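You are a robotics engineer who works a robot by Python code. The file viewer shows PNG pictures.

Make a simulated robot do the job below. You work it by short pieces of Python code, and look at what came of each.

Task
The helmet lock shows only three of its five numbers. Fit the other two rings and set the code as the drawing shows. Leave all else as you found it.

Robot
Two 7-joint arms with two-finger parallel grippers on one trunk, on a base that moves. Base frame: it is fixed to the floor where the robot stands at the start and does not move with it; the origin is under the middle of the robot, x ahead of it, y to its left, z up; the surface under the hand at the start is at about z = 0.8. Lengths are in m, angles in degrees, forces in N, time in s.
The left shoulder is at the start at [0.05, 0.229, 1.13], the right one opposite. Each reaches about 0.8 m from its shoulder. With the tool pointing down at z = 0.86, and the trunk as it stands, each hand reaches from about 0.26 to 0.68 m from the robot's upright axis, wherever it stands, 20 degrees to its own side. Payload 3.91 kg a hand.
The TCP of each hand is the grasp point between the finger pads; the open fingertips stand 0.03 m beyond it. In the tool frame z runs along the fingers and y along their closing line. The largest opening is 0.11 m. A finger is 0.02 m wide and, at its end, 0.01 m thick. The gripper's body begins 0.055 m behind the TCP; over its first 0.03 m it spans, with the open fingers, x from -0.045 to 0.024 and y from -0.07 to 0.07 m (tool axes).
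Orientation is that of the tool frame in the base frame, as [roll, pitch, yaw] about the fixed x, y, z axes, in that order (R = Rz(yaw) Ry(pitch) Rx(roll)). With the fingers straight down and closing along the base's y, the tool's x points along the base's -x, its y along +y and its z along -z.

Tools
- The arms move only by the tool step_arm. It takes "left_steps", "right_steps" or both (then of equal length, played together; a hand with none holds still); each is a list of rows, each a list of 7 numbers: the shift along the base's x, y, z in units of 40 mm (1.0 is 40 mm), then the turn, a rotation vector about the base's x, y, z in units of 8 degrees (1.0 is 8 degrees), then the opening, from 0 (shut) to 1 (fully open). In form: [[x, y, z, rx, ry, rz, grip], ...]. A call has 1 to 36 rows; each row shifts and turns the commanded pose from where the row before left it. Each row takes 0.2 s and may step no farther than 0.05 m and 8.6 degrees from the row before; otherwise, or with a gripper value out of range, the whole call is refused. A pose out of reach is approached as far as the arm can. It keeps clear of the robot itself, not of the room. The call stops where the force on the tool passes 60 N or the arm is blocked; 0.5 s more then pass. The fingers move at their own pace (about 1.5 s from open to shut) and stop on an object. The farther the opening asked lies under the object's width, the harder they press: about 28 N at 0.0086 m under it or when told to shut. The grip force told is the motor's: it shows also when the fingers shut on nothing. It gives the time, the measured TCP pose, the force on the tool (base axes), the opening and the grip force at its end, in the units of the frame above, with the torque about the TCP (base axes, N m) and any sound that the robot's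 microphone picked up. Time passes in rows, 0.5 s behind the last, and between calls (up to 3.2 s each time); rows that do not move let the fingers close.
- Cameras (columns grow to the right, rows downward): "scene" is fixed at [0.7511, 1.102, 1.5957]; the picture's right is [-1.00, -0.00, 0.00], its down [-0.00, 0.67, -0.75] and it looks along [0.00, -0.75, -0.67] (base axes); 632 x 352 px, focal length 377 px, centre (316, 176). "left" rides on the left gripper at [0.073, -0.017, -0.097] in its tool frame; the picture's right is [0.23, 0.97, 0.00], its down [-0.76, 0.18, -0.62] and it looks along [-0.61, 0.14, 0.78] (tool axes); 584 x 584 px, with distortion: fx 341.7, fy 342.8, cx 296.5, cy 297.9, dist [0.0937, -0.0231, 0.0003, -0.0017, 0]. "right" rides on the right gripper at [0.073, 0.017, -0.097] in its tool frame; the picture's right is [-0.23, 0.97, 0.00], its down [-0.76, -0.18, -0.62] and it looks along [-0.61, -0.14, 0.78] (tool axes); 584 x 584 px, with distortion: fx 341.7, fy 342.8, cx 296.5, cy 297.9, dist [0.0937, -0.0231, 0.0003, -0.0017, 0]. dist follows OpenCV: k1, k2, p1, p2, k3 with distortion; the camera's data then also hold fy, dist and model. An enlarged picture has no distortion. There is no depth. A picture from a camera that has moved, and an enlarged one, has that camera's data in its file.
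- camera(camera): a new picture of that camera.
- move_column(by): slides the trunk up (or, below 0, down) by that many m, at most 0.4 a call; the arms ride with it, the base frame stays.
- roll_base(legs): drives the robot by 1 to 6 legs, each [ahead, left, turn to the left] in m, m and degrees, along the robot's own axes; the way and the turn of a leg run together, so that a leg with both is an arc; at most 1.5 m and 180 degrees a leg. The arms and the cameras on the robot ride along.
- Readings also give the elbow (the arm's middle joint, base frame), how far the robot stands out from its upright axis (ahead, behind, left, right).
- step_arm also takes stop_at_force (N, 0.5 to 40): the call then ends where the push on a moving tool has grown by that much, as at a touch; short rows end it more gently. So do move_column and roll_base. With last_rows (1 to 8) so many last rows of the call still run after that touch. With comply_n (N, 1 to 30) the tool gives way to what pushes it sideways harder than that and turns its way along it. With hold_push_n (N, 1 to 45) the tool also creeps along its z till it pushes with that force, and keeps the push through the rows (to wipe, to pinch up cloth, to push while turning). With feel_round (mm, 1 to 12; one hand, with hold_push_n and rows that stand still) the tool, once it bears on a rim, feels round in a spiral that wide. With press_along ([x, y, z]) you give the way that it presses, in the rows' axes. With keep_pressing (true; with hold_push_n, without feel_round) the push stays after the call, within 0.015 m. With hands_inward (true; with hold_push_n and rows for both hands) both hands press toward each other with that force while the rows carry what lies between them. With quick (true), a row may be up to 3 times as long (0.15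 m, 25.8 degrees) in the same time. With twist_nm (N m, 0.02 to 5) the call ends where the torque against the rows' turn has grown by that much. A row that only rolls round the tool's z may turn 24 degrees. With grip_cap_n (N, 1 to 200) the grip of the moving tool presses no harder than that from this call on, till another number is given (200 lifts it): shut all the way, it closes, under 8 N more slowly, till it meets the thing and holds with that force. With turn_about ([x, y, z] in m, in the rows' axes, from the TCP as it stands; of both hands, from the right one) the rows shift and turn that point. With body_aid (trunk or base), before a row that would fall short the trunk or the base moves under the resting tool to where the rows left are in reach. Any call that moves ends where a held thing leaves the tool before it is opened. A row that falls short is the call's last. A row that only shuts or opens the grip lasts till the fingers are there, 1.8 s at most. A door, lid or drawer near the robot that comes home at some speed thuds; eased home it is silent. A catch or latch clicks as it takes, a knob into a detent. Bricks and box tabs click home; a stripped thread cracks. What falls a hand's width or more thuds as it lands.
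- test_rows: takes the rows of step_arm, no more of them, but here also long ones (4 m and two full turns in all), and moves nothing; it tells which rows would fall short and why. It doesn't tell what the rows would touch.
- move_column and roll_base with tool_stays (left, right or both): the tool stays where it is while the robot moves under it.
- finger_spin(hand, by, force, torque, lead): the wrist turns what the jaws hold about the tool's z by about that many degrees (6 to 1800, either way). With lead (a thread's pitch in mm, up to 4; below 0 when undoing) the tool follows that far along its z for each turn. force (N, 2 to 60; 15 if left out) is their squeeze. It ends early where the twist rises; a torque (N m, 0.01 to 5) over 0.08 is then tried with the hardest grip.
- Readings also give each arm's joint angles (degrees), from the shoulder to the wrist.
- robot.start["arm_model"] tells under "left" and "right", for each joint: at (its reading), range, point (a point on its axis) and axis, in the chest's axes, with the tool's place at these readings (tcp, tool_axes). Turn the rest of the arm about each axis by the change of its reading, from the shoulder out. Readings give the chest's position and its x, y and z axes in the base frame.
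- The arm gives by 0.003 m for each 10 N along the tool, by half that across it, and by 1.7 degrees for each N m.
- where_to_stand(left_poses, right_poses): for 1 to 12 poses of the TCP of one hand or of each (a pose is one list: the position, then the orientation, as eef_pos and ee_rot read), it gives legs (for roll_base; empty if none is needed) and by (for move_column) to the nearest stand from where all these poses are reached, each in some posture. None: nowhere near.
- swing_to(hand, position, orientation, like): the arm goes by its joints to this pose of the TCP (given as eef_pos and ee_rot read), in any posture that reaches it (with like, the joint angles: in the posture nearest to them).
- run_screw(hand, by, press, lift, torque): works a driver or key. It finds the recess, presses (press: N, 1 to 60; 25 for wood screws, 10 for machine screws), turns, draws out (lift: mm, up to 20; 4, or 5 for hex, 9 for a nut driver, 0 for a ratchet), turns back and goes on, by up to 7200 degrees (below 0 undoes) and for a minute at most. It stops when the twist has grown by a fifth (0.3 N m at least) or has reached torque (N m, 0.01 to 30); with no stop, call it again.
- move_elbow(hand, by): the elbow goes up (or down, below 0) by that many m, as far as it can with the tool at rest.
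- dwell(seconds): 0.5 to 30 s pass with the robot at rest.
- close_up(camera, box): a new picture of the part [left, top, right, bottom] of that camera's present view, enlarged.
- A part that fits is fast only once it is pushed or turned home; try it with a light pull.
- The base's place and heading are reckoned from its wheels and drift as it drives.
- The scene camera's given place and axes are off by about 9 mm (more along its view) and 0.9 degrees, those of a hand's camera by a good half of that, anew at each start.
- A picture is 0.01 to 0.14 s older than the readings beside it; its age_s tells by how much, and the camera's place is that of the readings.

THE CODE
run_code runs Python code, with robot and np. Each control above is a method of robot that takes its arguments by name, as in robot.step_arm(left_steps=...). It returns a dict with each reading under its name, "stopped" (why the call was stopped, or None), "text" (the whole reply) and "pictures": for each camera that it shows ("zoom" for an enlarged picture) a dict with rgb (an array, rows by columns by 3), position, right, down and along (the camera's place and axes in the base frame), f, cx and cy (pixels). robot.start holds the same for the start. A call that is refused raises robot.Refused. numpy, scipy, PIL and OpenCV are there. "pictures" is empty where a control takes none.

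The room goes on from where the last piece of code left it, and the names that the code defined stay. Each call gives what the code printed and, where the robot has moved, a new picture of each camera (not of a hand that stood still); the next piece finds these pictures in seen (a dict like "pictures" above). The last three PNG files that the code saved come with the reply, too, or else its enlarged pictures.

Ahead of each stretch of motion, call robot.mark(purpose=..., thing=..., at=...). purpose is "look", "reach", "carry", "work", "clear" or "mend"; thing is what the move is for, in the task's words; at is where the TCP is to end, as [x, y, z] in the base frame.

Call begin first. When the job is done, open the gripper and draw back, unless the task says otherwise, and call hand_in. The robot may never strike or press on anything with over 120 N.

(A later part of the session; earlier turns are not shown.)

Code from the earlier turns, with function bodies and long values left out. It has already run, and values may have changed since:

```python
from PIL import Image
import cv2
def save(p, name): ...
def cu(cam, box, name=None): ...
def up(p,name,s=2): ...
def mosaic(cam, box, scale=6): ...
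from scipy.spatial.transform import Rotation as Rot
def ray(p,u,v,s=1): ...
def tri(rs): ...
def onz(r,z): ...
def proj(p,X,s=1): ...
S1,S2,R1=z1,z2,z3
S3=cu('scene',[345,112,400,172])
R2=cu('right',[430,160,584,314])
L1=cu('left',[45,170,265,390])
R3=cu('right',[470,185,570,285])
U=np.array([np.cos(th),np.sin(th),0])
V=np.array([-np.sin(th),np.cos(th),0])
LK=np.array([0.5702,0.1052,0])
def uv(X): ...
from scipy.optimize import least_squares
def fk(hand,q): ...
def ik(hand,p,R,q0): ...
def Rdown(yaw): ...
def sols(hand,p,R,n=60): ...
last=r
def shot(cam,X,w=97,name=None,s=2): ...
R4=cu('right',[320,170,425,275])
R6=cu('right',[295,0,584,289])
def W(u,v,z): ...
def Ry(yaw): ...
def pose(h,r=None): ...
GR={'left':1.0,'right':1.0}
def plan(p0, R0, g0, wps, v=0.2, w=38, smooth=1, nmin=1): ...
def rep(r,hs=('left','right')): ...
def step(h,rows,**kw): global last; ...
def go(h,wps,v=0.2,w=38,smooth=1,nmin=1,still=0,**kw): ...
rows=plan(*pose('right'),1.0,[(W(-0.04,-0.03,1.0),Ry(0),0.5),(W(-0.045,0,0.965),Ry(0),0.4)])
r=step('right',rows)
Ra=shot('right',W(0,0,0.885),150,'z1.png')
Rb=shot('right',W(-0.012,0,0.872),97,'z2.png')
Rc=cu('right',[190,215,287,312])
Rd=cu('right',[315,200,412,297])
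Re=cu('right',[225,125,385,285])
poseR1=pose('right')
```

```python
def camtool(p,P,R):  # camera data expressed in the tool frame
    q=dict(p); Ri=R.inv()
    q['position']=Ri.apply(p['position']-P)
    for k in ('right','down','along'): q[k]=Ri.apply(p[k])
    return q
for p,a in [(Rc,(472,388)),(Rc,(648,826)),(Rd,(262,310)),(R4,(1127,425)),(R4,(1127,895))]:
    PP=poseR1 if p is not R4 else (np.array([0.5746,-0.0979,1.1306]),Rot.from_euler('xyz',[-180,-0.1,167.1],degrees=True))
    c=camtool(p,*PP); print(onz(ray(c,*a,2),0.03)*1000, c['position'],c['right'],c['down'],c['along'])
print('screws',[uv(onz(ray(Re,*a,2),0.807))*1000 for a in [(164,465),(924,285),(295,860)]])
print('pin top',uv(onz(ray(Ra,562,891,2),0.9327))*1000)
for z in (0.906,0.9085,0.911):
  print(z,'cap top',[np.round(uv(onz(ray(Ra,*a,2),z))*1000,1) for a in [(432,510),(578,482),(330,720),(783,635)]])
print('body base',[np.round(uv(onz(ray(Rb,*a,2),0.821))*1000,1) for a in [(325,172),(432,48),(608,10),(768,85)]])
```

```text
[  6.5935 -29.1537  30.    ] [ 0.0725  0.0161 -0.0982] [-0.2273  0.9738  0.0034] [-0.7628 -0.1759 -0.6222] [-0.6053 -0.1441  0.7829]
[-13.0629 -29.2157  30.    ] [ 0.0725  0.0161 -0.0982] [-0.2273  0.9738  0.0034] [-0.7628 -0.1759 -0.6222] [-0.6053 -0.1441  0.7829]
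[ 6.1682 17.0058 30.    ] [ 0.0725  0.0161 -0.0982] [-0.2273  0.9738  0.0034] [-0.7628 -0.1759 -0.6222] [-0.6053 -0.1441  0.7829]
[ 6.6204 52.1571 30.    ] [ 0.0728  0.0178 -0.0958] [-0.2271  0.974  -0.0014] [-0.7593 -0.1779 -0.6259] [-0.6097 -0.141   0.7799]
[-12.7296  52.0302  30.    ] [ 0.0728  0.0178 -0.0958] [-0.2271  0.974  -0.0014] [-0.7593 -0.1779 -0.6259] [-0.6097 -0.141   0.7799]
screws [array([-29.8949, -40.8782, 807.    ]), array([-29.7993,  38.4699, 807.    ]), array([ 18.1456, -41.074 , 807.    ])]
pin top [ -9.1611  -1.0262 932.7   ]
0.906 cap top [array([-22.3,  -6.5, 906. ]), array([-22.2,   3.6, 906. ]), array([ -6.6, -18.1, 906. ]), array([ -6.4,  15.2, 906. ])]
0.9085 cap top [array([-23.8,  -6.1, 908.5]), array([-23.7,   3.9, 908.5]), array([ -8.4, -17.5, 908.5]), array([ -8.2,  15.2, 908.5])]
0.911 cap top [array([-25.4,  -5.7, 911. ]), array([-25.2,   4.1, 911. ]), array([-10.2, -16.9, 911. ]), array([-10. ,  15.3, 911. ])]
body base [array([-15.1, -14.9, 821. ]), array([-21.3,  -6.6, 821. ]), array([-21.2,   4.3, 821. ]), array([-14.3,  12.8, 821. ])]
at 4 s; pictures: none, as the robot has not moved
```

```python
r=robot.camera(camera='right'); print(r.keys()); print(r['text'])
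p=r['pictures']['right']; print({k:v for k,v in p.items() if k!='rgb'})
print(Rc['position'],Ra['position'],seen['right']['position'],last['pictures'].keys(), last['pictures']['right']['position'] if 'right' in last['pictures'] else None)
for h in ('left','right'):
    c=camtool(robot.start['pictures'][h],*pose(h,robot.start)); print(h,c['position'],c['right'],c['down'],c['along'])
c=camtool(last['pictures']['right'],*pose('right')); print(c['position'],c['right'],c['down'],c['along'])
```

```text
dict_keys(['stopped', 'text', 'taken', 'pictures'])
taken
{'position': array([0.4597, 0.1494, 1.0617]), 'right': array([ 0.4421,  0.8969, -0.0009]), 'down': array([ 0.7007, -0.3448,  0.6246]), 'along': array([ 0.5599, -0.2768, -0.781 ]), 'f': 341.7, 'cx': 296.5, 'cy': 297.9, 'fy': 342.8, 'dist': array([ 0.0937, -0.0231,  0.0003, -0.0017,  0.    ]), 'model': 'radial', 'age_s': 0.053}
[0.4597 0.1494 1.0617] [0.4597 0.1494 1.0617] [0.4597 0.1494 1.0617] dict_keys([]) None
left [ 0.0721 -0.0165 -0.0979] [ 0.2269  0.974  -0.0004] [-0.7618  0.1772 -0.6231] [-0.6069  0.1418  0.7821]
right [ 0.0719  0.0162 -0.0973] [-0.2283  0.9736 -0.0011] [-0.7622 -0.1795 -0.6221] [-0.6058 -0.1411  0.7831]
Traceback (most recent call last):
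  File "code15", line 7, in <module>
    c=camtool(last['pictures']['right'],*pose('right')); print(c['position'],c['right'],c['down'],c['along'])
              ~~~~~~~~~~~~~~~~^^^^^^^^^
KeyError: 'right'
at 4 s; pictures: none, as the robot has not moved
```

```python
def mk(r_,d_,a_):
    return Rot.from_matrix(np.array([r_,d_,a_]).T)
MN={'right':(np.array([0.0726,0.0168,-0.0972]),mk((-0.2276,0.9738,0),(-0.762,-0.1783,-0.6226),(-0.6063,-0.1415,0.7826))),
    'left':(np.array([0.0726,-0.0168,-0.0972]),mk((0.2276,0.9738,0),(-0.762,0.1783,-0.6226),(-0.6063,0.1415,0.7826)))}
def toolpose(h,p):
    Rc_=mk(p['right'],p['down'],p['along']); Rt=Rc_*MN[h][1].inv()
    return p['position']-Rt.apply(MN[h][0]),Rt
def pose(h,r=None):
    if r is not None: return np.array(r[h+'_eef_pos']),Rot.from_euler('xyz',r[h+'_ee_rot'],degrees=True)
    return toolpose(h,robot.camera(camera=h)['pictures'][h])
def show(h):
    p,R=pose(h); e=(R*Ry(0).inv()).as_rotvec(degrees=True)
    print(h,'now uvz',np.round(uv(p)*1000,2),'rot',np.round([e@U,e@V,e[2]],2))
show('right');show('left')
Rfull=p
OBS=[]  # (cam, epoch, picture, landmark, u, v, scale, sigma)
def ob(cam,ep,p,d,s=2,sig=2.0):
    for k,a in d.items(): OBS.append((cam,ep,{x:y for x,y in p.items() if x!='rgb'},k,a[0],a[1],s,sig))
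ob('scene',0,S3,dict(pNR=(700,414),pNL=(673,586),pFR=(535,391),pFL=(499,561),pin=(652,116)),sig=1.5)
ob('scene',0,S1,dict(bNR=(1078,190),bFR=(365,97),kFR=(667,105),kNR=(767,117),kNL=(736,210),kFL=(632,198)),sig=1.5)
ob('scene',0,S2,dict(bNL=(948,604),bFL=(75,464)),sig=1.5)
ob('right',0,R2,dict(pNR=(123,114)),1,1)
ob('right',0,R3,dict(pNL=(672,54),pin=(845,878)))
ob('right',0,R1,dict(bNR=(161,156),bFR=(101,975),kFR=(140,712),kNR=(147,598),kNL=(406,598),kFL=(390,712)))
ob('right',1,R6,dict(pFR=(630,116),bNR=(63,513),bFR=(186,1140)),sig=1.5)
ob('right',1,R4,dict(kNR=(81,477),kNL=(521,380),kFL=(549,620),kFR=(125,709)))
ob('right',1,Re,dict(pNR=(164,465),pNL=(924,285),pFR=(295,860)))
ob('right',1,Ra,dict(pin=(562,891)))
ob('left',0,L1,dict(pNR=(135,153),pFL=(514,497),bNL=(1060,870)),sig=1.5)
Rf=cu('right',[500,195,584,279]); up(Rf,'z1.png')
L2=cu('left',[0,0,330,330]); up(L2,'z2.png')
Rg=cu('right',[90,270,187,367]); up(Rg,'z3.png')
```

```text
right now uvz [-44.81   1.3  964.69] rot [-0.09 -0.13 -0.28]
left now uvz [  59.82  186.93 1044.57] rot [-0.01  0.1  -0.14]
at 4 s; pictures: z1.png, z2.png, z3.png
```

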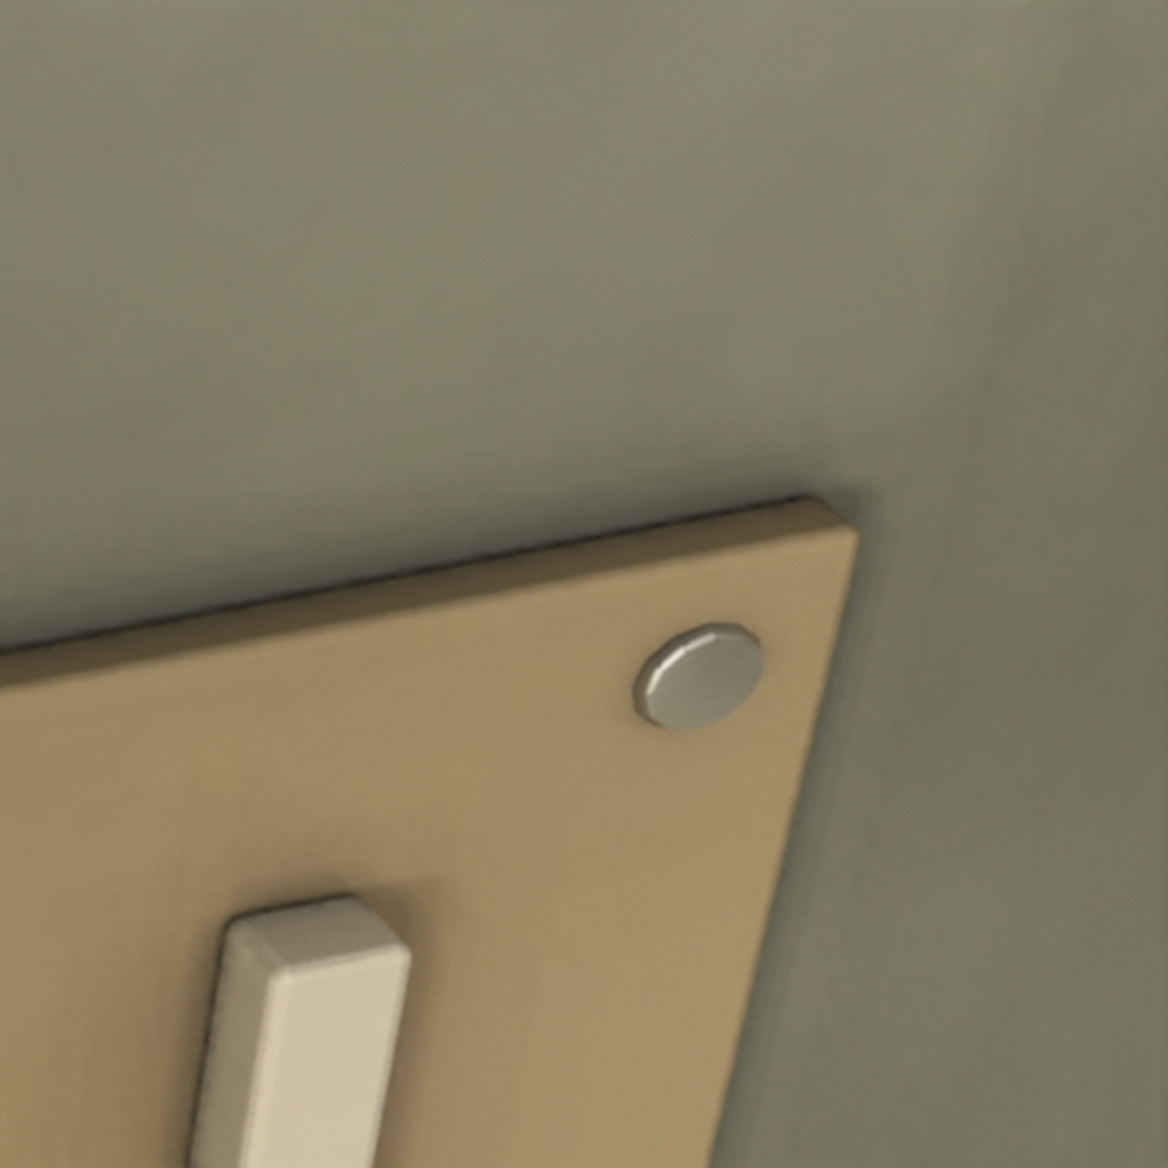

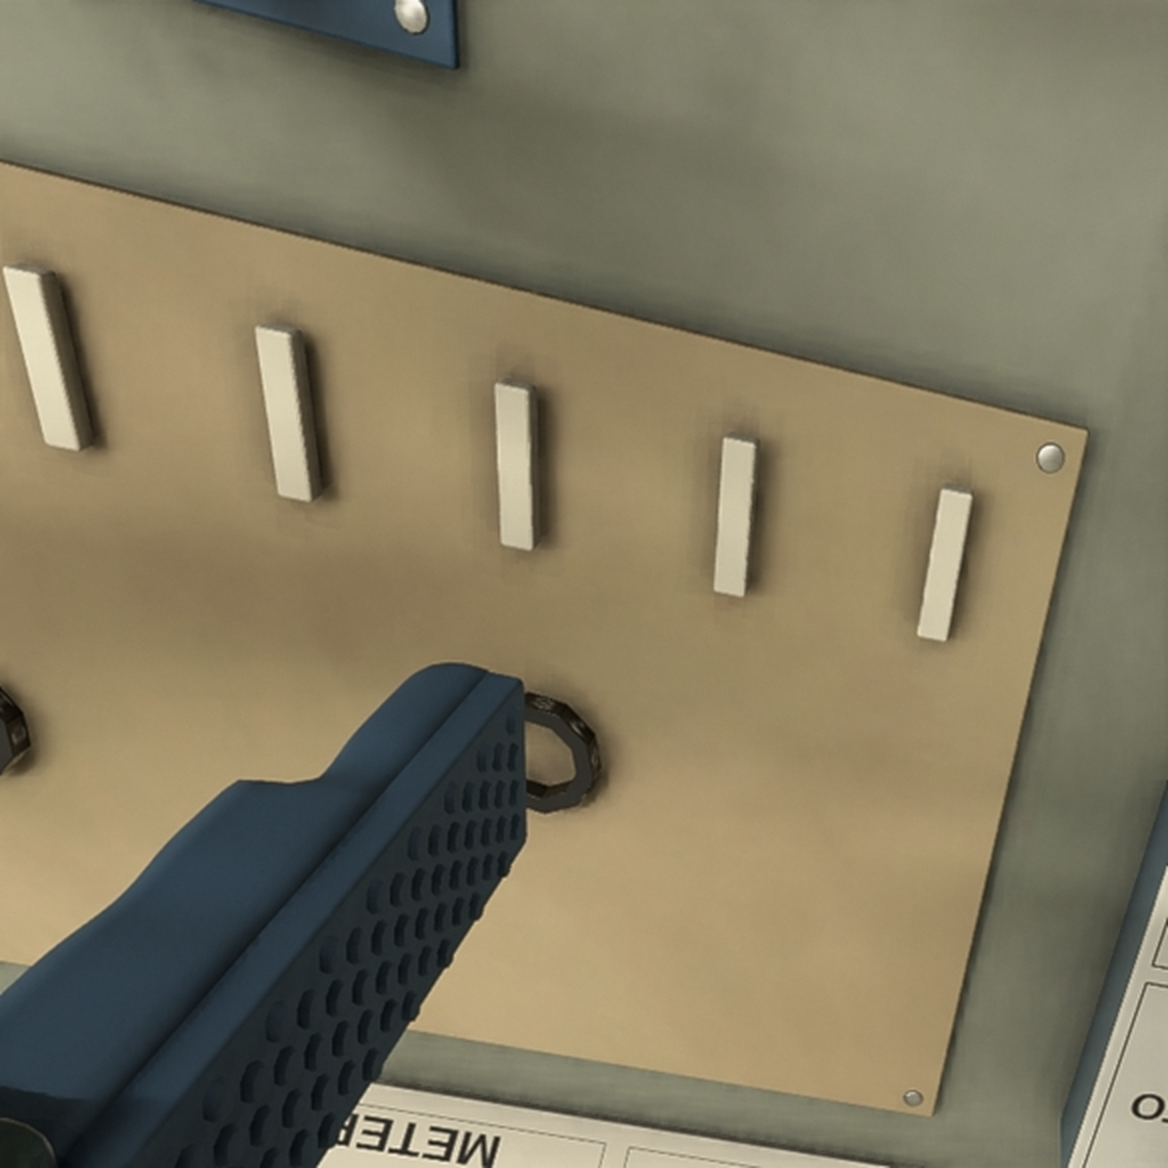

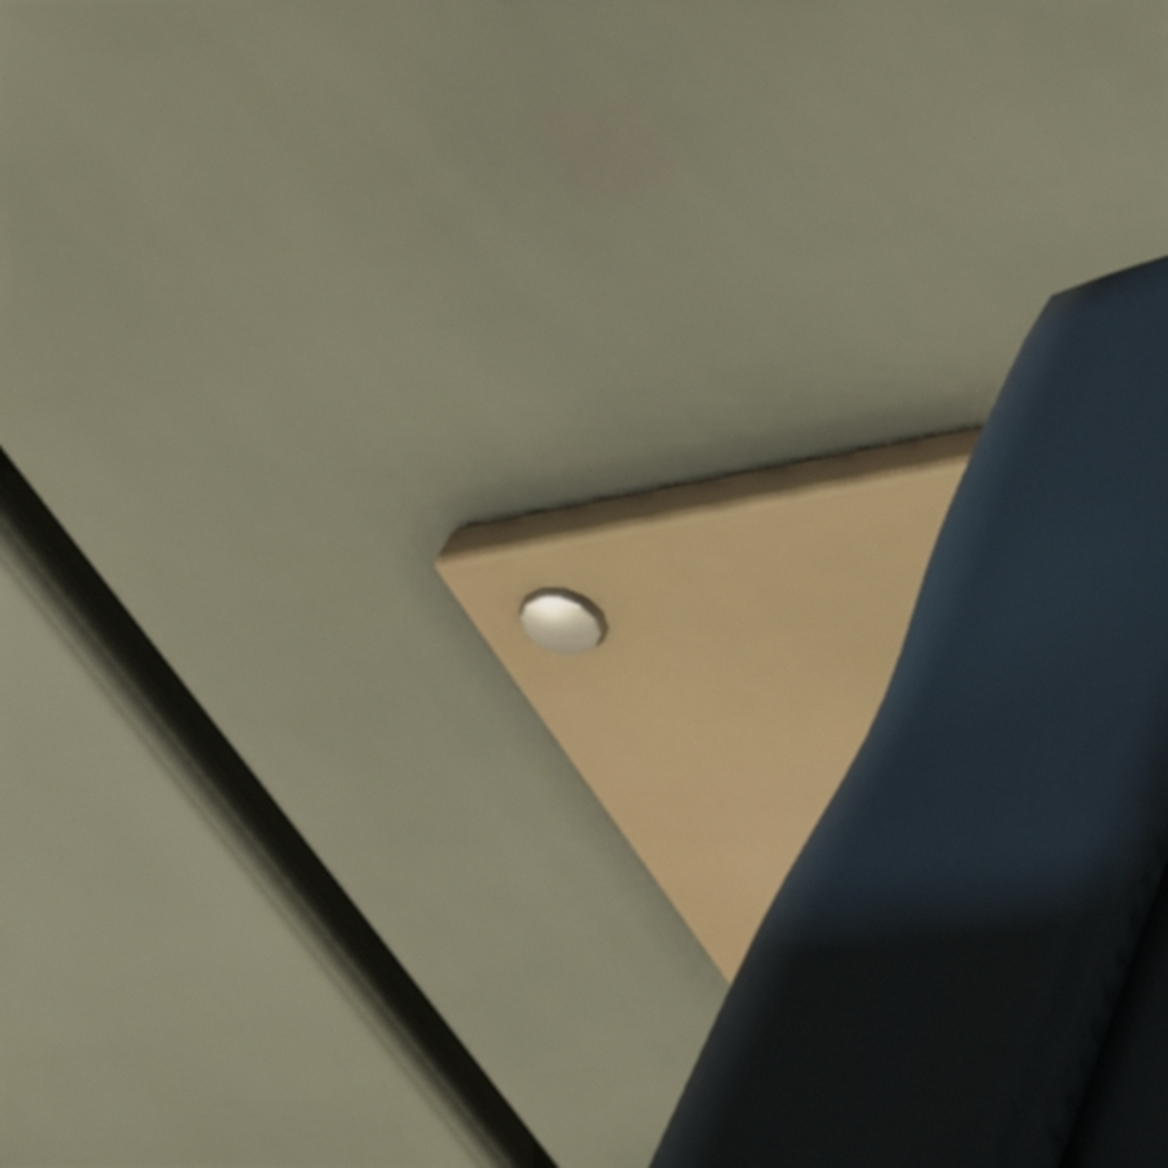

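```python
ob('right',1,Rf,dict(bNL=(700,677)),sig=3)
ob('right',1,Rg,dict(bNR=(562,623)),sig=3)
ob('left',1,L2,dict(pFL=(412,13),bNL=(1050,457),bFL=(912,1098)),sig=1.2)
FOB=[] # cam, picture, side, xsign, opening, u, v
def fob(cam,p,side,xs,op,u,v): FOB.append((cam,{x:y for x,y in p.items() if x!='rgb'},side,xs,op,u,v))
fob('right',Rc,-1,1,0.0439,472,388); fob('right',Rc,-1,-1,0.0439,648,826); fob('right',Rd,1,1,0.0439,262,310)
fob('right',R4,1,1,0.1102,1127,425); fob('right',R4,1,-1,0.1102,1127,895)
fob('left',L1,-1,1,0.11,563,143); fob('left',L1,-1,-1,0.11,568,372)
GEO=dict(uc=-0.008,vc=0.004,psi=0,pa=0.024,pb=0.04,pz=0.805,bu=0.18,bv=0,ba=0.108,bb=0.19,bz=0.807,ku=0.18,kv=-0.155,ka=0.015,kb=0.025,kz=0.82,pinz=0.93,fw=0.01,fd=0.001,du=0,dv=0)
EXTRA={}
def lm(k,g):
    c,s=np.cos(g['psi']),np.sin(g['psi'])
    def Wl(u,v,z): return W(g['uc']+c*u-s*v,g['vc']+s*u+c*v,z)
    if k=='pin': return Wl(g['du'],g['dv'],g['pinz'])
    if k in EXTRA: return Wl(*EXTRA[k](g))
    su={'N':-1,'F':1}[k[1]]; sv={'R':-1,'L':1}[k[2]]
    if k[0]=='p': return Wl(su*g['pa'],sv*g['pb'],g['pz'])
    if k[0]=='b': return Wl(g['bu']+su*g['ba'],g['bv']+sv*g['bb'],g['bz'])
    if k[0]=='k': return Wl(g['ku']+su*g['ka'],g['kv']+sv*g['kb'],g['kz'])
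CAL={'right':np.zeros(6),'left':np.zeros(6),'scene':np.zeros(6)}
def corr(cam,p,cal=None,pe=None):
    # the camera's true place: mount error applied (camera axes)
    cal=CAL[cam] if cal is None else cal
    Rc_=mk(p['right'],p['down'],p['along']); q=dict(p)
    pos=p['position']+Rc_.apply(cal[:3]); Rn=Rc_*Rot.from_rotvec(cal[3:])
    if pe is not None:
        P,_=toolpose(cam,p); E=Rot.from_rotvec(pe[3:]); pos=P+E.apply(pos-P)+pe[:3]; Rn=E*Rn
    M=Rn.as_matrix(); q['position']=pos; q['right'],q['down'],q['along']=M[:,0],M[:,1],M[:,2]
    return q
def BA(verbose=True):
    global DR,PE
    keys=list(GEO); pk=sorted({(o[0],tuple(o[2]['position'])) for o in OBS if o[0]!='scene'})
    x0=np.r_[[GEO[k] for k in keys],CAL['right'],CAL['left'],CAL['scene'],np.zeros(3),np.zeros(6*len(pk))]
    n=len(keys)
    def unp(x): return dict(zip(keys,x[:n])),{'right':x[n:n+6],'left':x[n+6:n+12],'scene':x[n+12:n+18]},x[n+18:n+21],dict(zip(pk,x[n+21:].reshape(-1,6)))
    def res(x,lab=None):
        g,cal,dr,pe=unp(x); r=[]; cache={}
        for cam,ep,p,k,u,v,s,sig in OBS:
            X=lm(k,g)
            if ep==0: X=LK+Rot.from_rotvec([0,0,dr[2]]).apply(X-LK)+[dr[0],dr[1],0]
            key=(cam,tuple(p['position']))
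            if key not in cache: cache[key]=corr(cam,p,cal[cam],pe.get(key))
            q=dict(p); q.update({a:cache[key][a] for a in ('position','right','down','along')})
            e=(proj(q,X,s)[0]-[u,v]); r+=list(e/sig)
            if lab is not None: lab.append((cam,ep,k,np.round(e,1)))
        for cam,p,side,xs,op,u,v in FOB:
            P,R=toolpose(cam,p); X=P+R.apply([xs*g['fw'],side*(op/2+g['fd']),0.03])
            e=proj(corr(cam,p,cal[cam]),X,2)[0]-[u,v]; r+=list(e/4)
            if lab is not None: lab.append((cam,'finger',side,xs,np.round(e,1)))
        for h in ('right','left'): r+=list(cal[h]/np.r_[[0.004]*3,[0.007]*3])
        r+=list(cal['scene']/np.r_[[0.009]*3,[0.015]*3]); r+=list(dr/[0.01,0.01,0.01])
        for v_ in pe.values(): r+=list(v_/np.r_[[0.0005]*3,[0.0015]*3])
        r+=[g['du']/0.0003,g['dv']/0.0003,(g['fw']-0.01)/0.0004,(g['fd']-0.001)/0.0005]
        return np.array(r)
    s=least_squares(res,x0,x_scale=0.001,loss='soft_l1',f_scale=2)
    g,cal,DR,PE=unp(s.x); GEO.update(g); CAL.update(cal)
    sd=np.sqrt(np.diag(np.linalg.pinv(s.jac.T@s.jac)))
    print({k:(round(GEO[k]*1000,2),round(sd[i]*1000,2)) for i,k in enumerate(keys)})
    print({k:np.round(v*1000,1) for k,v in CAL.items()},'drift',DR*1000)
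    for k,v in PE.items(): print(k[0],np.round(uv(np.array(k[1]))*1000),np.round(v*1000,2))
    lab=[];res(s.x,lab)
    if verbose:
        for l in lab:
            if np.abs(l[-1]).max()>3: print(l)
BA()
```

```text
{'uc': (np.float64(-10.15), np.float64(0.66)), 'vc': (np.float64(3.98), np.float64(0.46)), 'psi': (np.float64(9.0), np.float64(2.05)), 'pa': (np.float64(24.04), np.float64(0.12)), 'pb': (np.float64(40.03), np.float64(0.14)), 'pz': (np.float64(804.77), np.float64(1.17)), 'bu': (np.float64(184.68), np.float64(0.54)), 'bv': (np.float64(-0.06), np.float64(0.23)), 'ba': (np.float64(106.93), np.float64(0.35)), 'bb': (np.float64(186.84), np.float64(0.5)), 'bz': (np.float64(805.91), np.float64(1.13)), 'ku': (np.float64(184.81), np.float64(0.53)), 'kv': (np.float64(-159.66), np.float64(0.45)), 'ka': (np.float64(14.93), np.float64(0.11)), 'kb': (np.float64(24.87), np.float64(0.12)), 'kz': (np.float64(818.4), np.float64(1.15)), 'pinz': (np.float64(930.01), np.float64(0.92)), 'fw': (np.float64(9.64), np.float64(0.08)), 'fd': (np.float64(0.91), np.float64(0.17)), 'du': (np.float64(-0.14), np.float64(0.24)), 'dv': (np.float64(0.09), np.float64(0.18))}
{'right': array([ 4. , -0.8, -2. , 15.4,  1.3, -9.7]), 'left': array([ 1.2, -0.4,  0.3, -3.3,  2.6, -3.2]), 'scene': array([ 1.9,  4.7,  9.3, -0.8,  7.9, -5.7])} drift [ 0.869  -0.6237 -4.5523]
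left [-258.  103. 1142.] [-0.06  0.05 -0.14  0.21  0.38 -0.15]
left [ -13.  170. 1142.] [ 0.14 -0.12  0.18 -0.34 -0.48  0.39]
right [-191. -240. 1228.] [ 0.06 -0.04 -0.25 -0.53 -0.03  0.05]
right [-118.   19. 1062.] [-0.01  0.26  0.11  1.02  0.55  0.5 ]
right [ -23. -179. 1226.] [-0.13 -0.14  0.12 -0.32 -0.03 -0.33]
at 4 s; pictures: none, as the robot has not moved
```

```python
LK=W(GEO['uc'],GEO['vc'],0); THD=-12.8+np.degrees(GEO['psi']); th=np.radians(THD)
U=np.array([np.cos(th),np.sin(th),0]);V=np.array([-np.sin(th),np.cos(th),0])
GEO.update(uc=0,vc=0,psi=0)
def Ry(yaw): return Rot.from_euler('xyz',[180,0,180+THD+yaw],degrees=True)
print(LK,THD); show('right')
r=go('right',[(W(-0.012,0,0.946),Ry(0),0.3),(W(0,0,0.940),Ry(0),0.3)],v=0.09)
show('right')
```

```text
[0.5612 0.1113 0.    ] -12.284473604346191
right now uvz [-34.68  -2.36 964.69] rot [-0.09 -0.13 -0.8 ]
t=6.0 right uvz(mm) [  0.   -2.5 939.6] rot [0.1 0.  0.2] F [0.8 0.5 0.2] M [0.01 0.04 0.  ] open 0.0328 gf 0.0
  stopped: None ["right joints allow a turn about the tool's z of: [280.0, -80.0]"]
right now uvz [ -0.2   -0.91 940.18] rot [-0.05 -0.06  0.28]
at 6 s; pictures: scene, right
```

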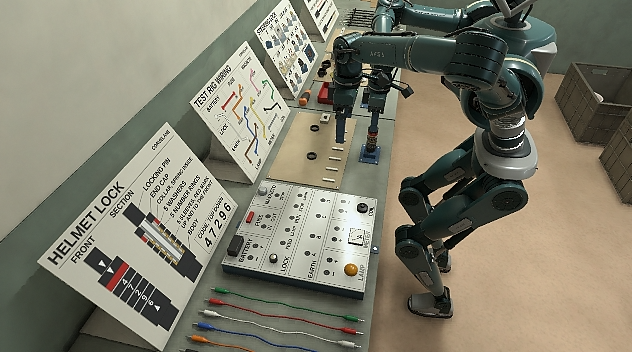

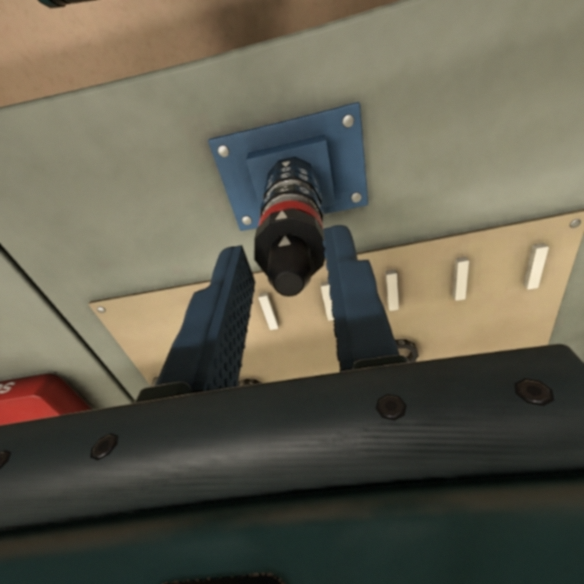

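```python
show('right')
Rh=shot('right',W(0,0,0.905),130,'z1.png')
Sa=shot('scene',W(0,0,0.89),105,'z2.png')
def overlay(cam,p,pts,name,s=2,lines=None):
    im=np.array(Image.fromarray(p['rgb']).resize((p['rgb'].shape[1]*s,p['rgb'].shape[0]*s),Image.LANCZOS))
    q=corr(cam,p)
    for a in proj(q,np.array(pts),s):
        cv2.circle(im,(int(a[0]*16),int(a[1]*16)),32,(0,255,0),-1,cv2.LINE_AA,4)
    Image.fromarray(im).save(name)
def poly(u,v,z,rad,n=10,a0=18): return [W(u+rad*np.cos(np.radians(a0+360/n*i)),v+rad*np.sin(np.radians(a0+360/n*i)),z) for i in range(n)]
overlay('right',Rh,poly(0,0,0.9058,0.0168)+poly(0,0,0.930,0.006,24),'z1.png')
```

```text
right now uvz [ -0.2   -0.91 940.18] rot [-0.05 -0.06  0.28]
at 6 s; pictures: z2.png, z1.png
```

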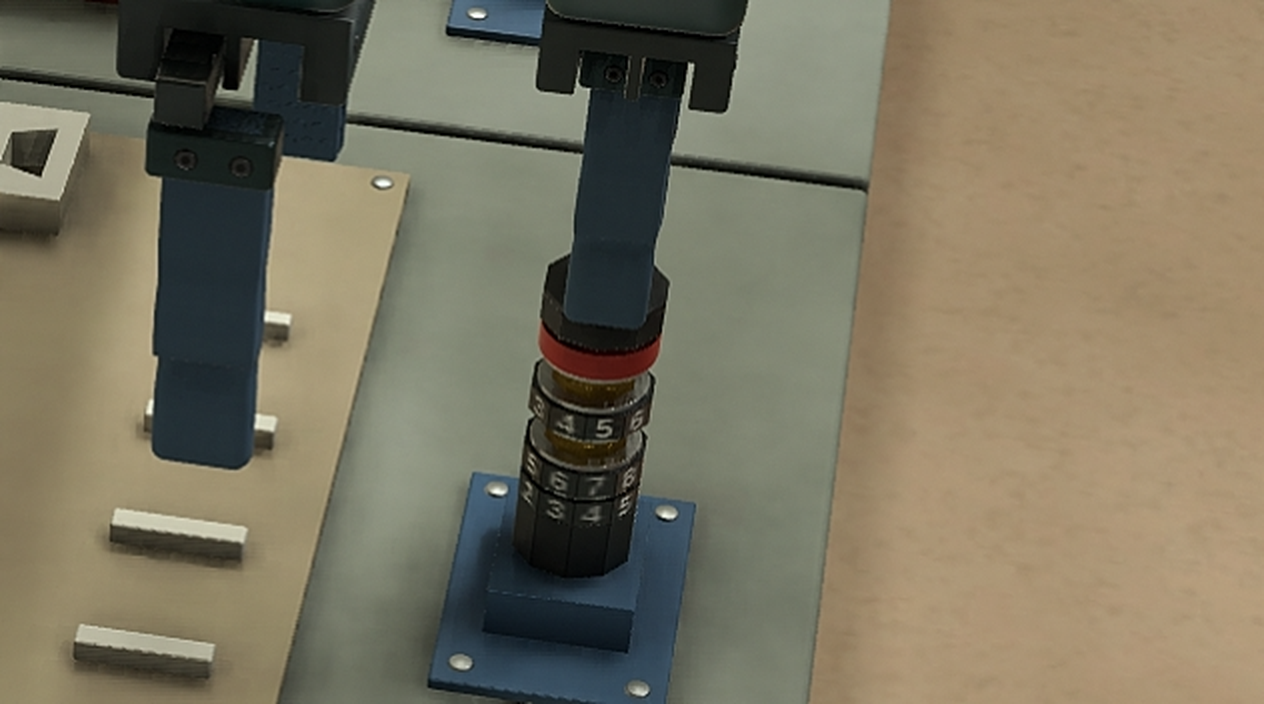

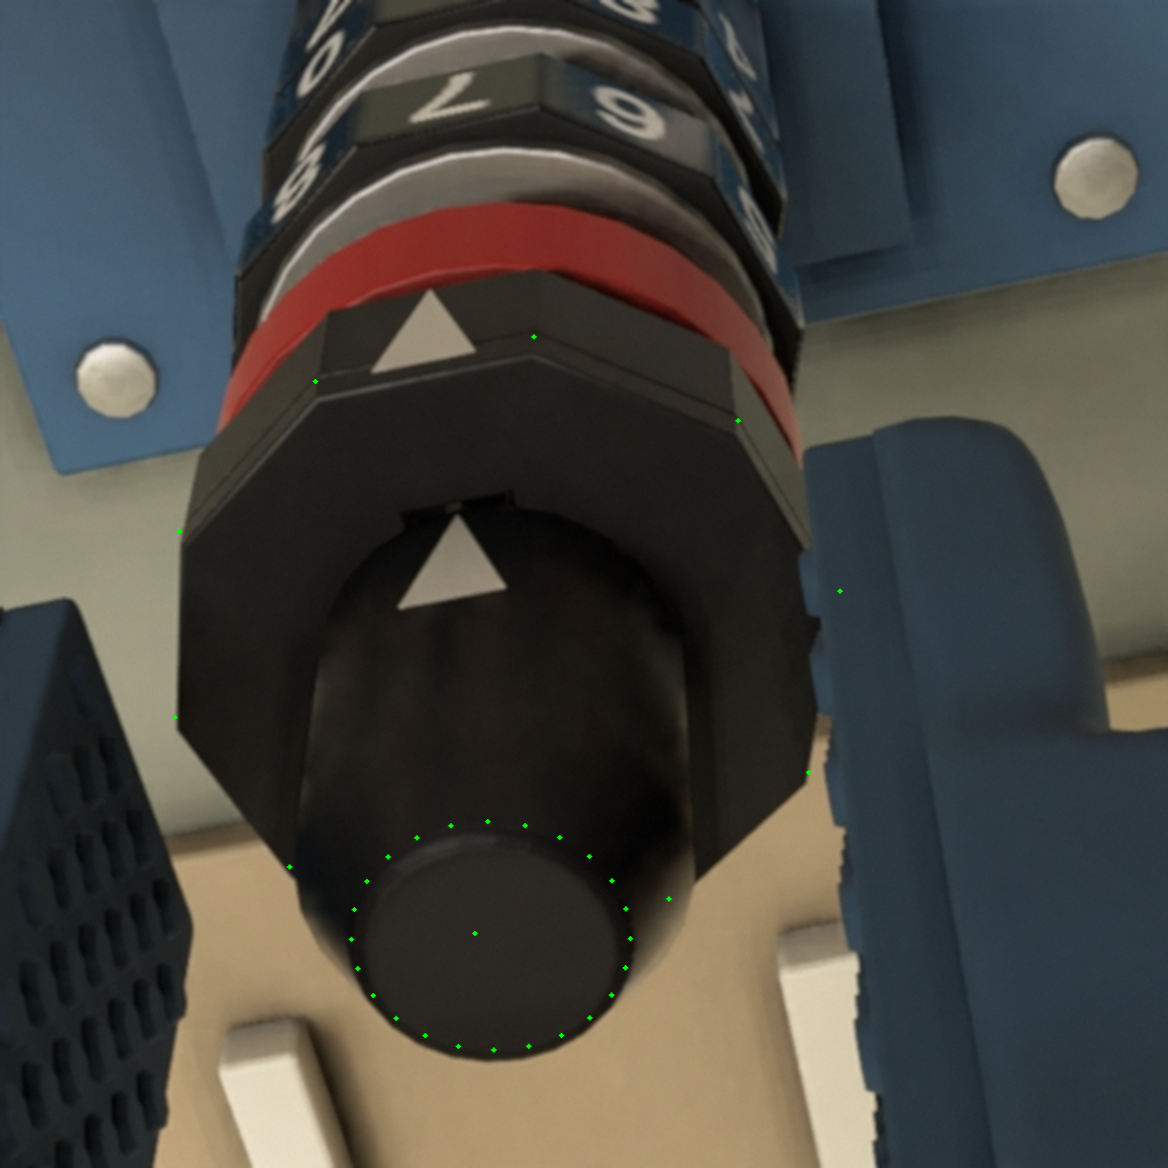

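```python
def d2row(du=0,dv=0,dz=0,yaw=0,g=None,ru=0,rv=0):
    d=(du*U+dv*V+np.array([0,0,dz]))/1000/0.04; w=(ru*U+rv*V+np.array([0,0,yaw]))/8
    return [*map(float,d),*map(float,w),float(g)]
r=step('right',[d2row(0,0.9,0,-0.25,g=0.22),d2row(g=0),d2row(g=0),d2row(g=0),d2row(g=0)])
show('right')
```

```text
t=7.3 right uvz(mm) [ -1.4  -0.4 940.3] rot [0.1 0.  0.2] F [ 0.1 -0.1  0.2] M [ 0.04 -0.   -0.01] open 0.0166 gf 28.0
  stopped: None ["right joints allow a turn about the tool's z of: [280.0, -80.0]"]
right now uvz [ -0.72   0.9  939.51] rot [-0.13 -0.13  0.25]
at 7 s; pictures: scene, right
```

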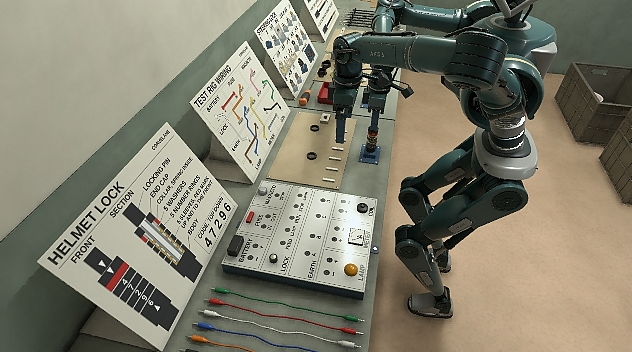

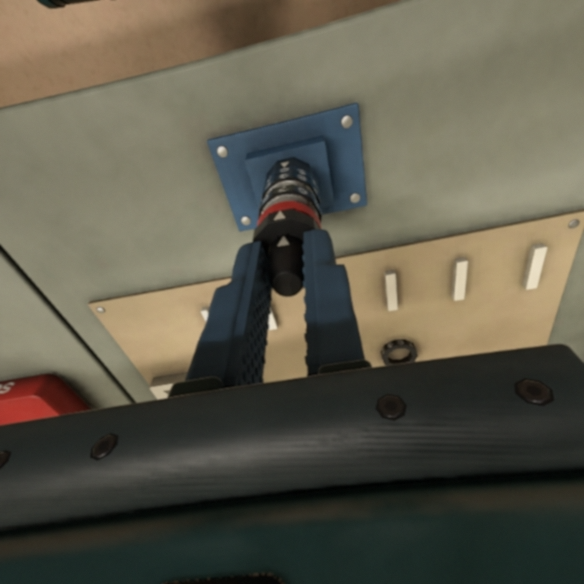

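```python
REFpin=dict(full=robot.camera(camera='right')['pictures']['right'],z=cu('right',[195,90,385,280]),z2=cu('right',[235,195,340,300]))
CMD={'right':np.array([0.,0.,940.]),'left':None}
robot.mark(purpose='work',thing='locking pin',at=list(W(0,0,1.022)))
r=step('right',[d2row(dz=4,g=0)]*4,stop_at_force=7)
show('right')
Rh=shot('right',W(0,0,0.905),130,'z1.png')
Sa=shot('scene',W(0,0,0.89),105,'z2.png')
```

```text
t=8.5 right uvz(mm) [  0.5   0.5 956.7] rot [0.1 0.  0.2] F [-0.   0.2 -1.4] M [ 0.03 -0.01 -0.02] open 0.0166 gf 28.0
  stopped: None ["right joints allow a turn about the tool's z of: [280.0, -80.0]"]
right now uvz [  0.59   0.56 955.68] rot [-0.04 -0.06  0.25]
at 9 s; pictures: scene, right, z1.png, z2.png
```

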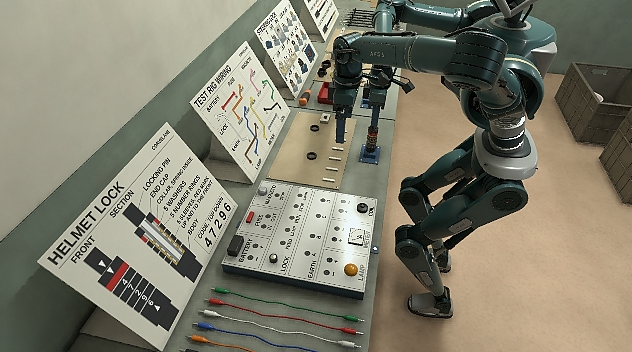

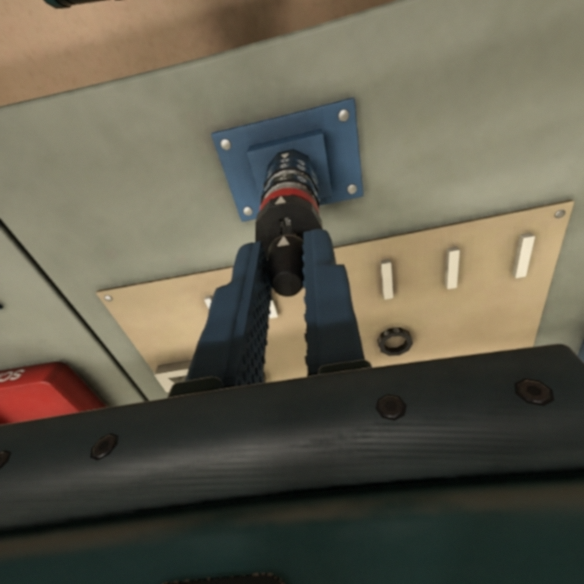

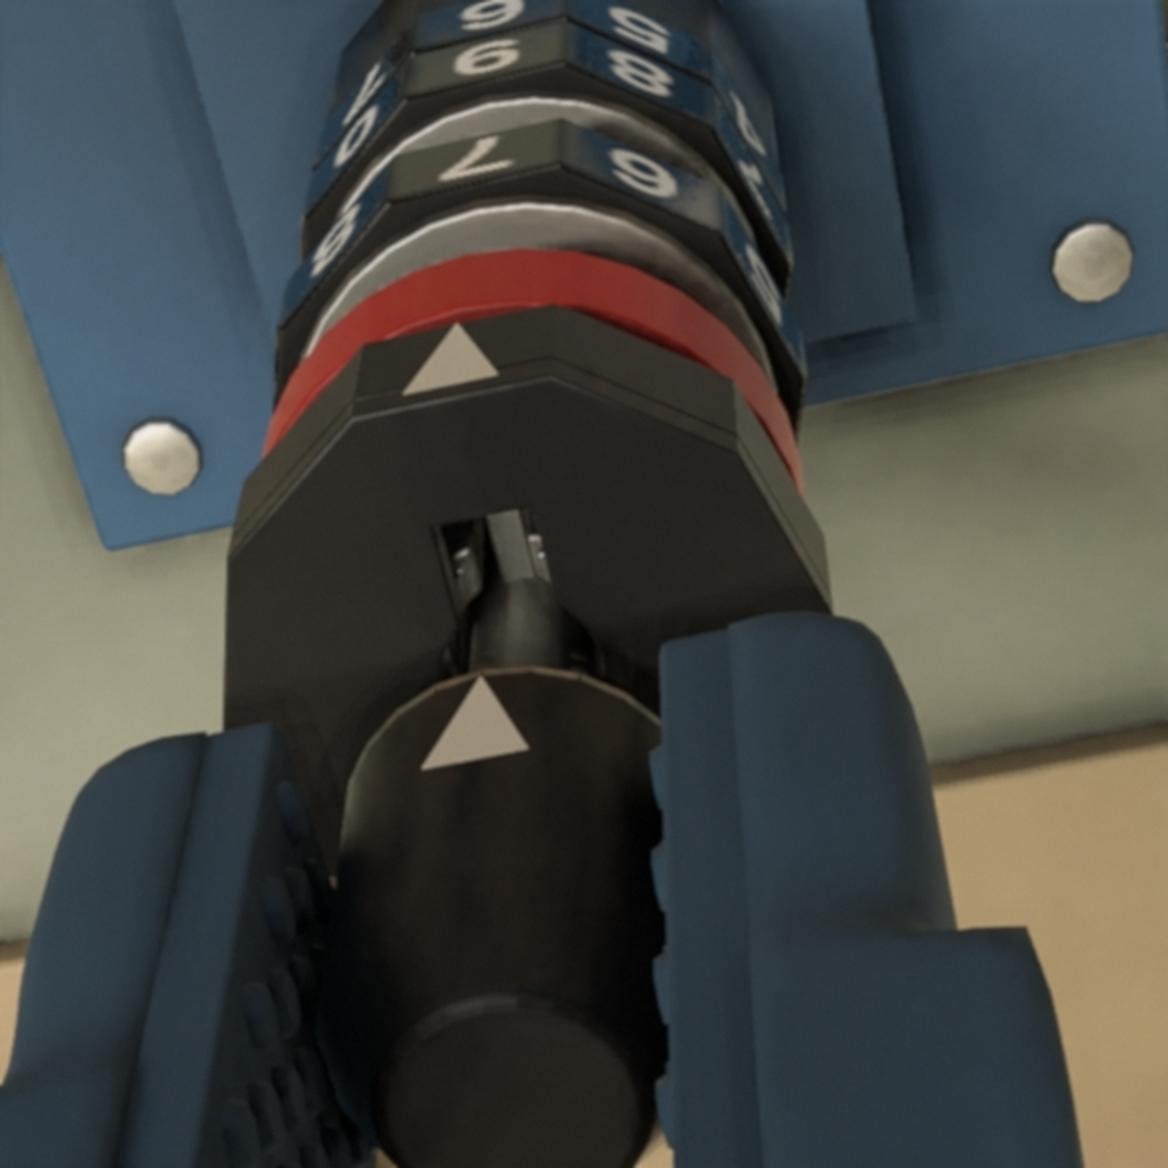

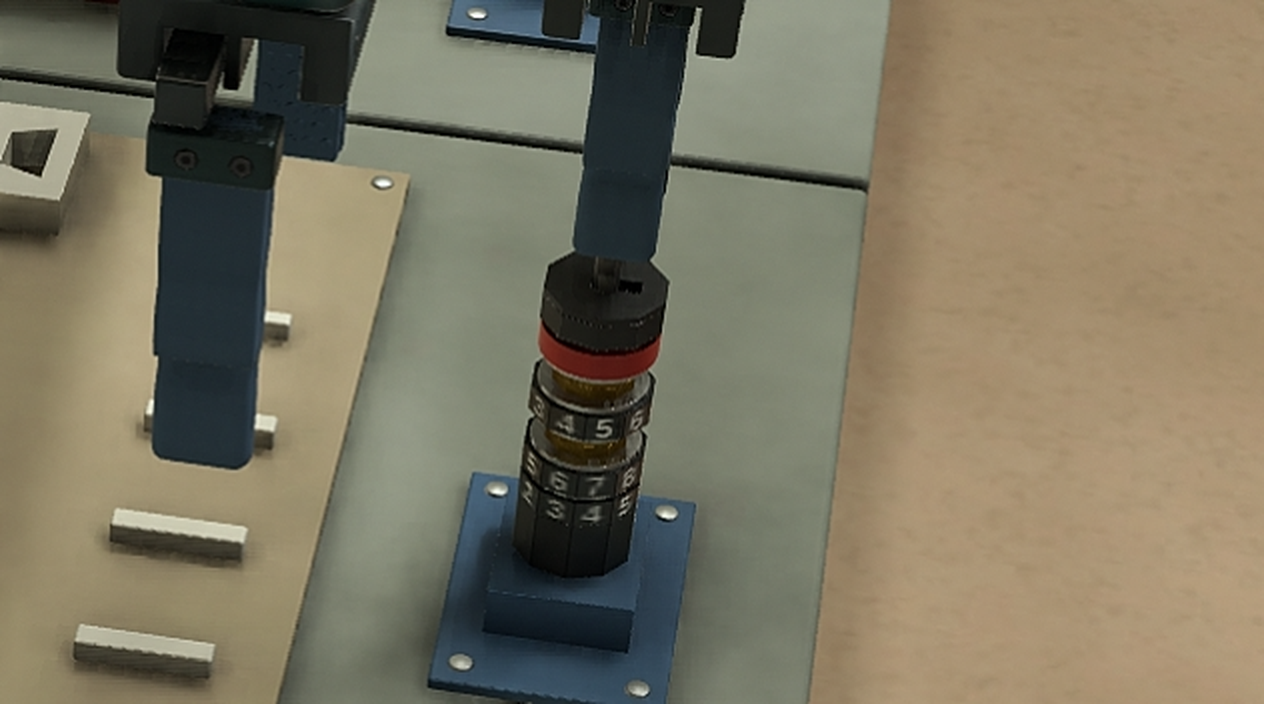

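```python
r=step('right',[d2row(dz=x,g=0) for x in (8,14,16,14,8)])
CMD['right']=np.array([0,0,1016.])
show('right')
REFpin['out']=dict(z=cu('right',[195,90,385,280]),full=robot.camera(camera='right')['pictures']['right'])
Rh=shot('right',W(0,0,0.925),97,'z1.png'); REFpin['out']['z2']=Rh
Sa=shot('scene',W(0,0,0.92),105,'z2.png'); REFpin['out']['scene']=Sa
```

```text
t=9.9 right uvz(mm) [  -0.3   -0.9 1016.4] rot [0.1 0.  0.2] F [ 0.9 -0.2 -0.4] M [-0.01 -0.03 -0.01] open 0.0166 gf 28.1
  stopped: None ["right joints allow a turn about the tool's z of: [290.0, -80.0]"]
right now uvz [   0.04   -0.4  1016.73] rot [-0.06 -0.09  0.27]
at 10 s; pictures: scene, right, z1.png, z2.png
```

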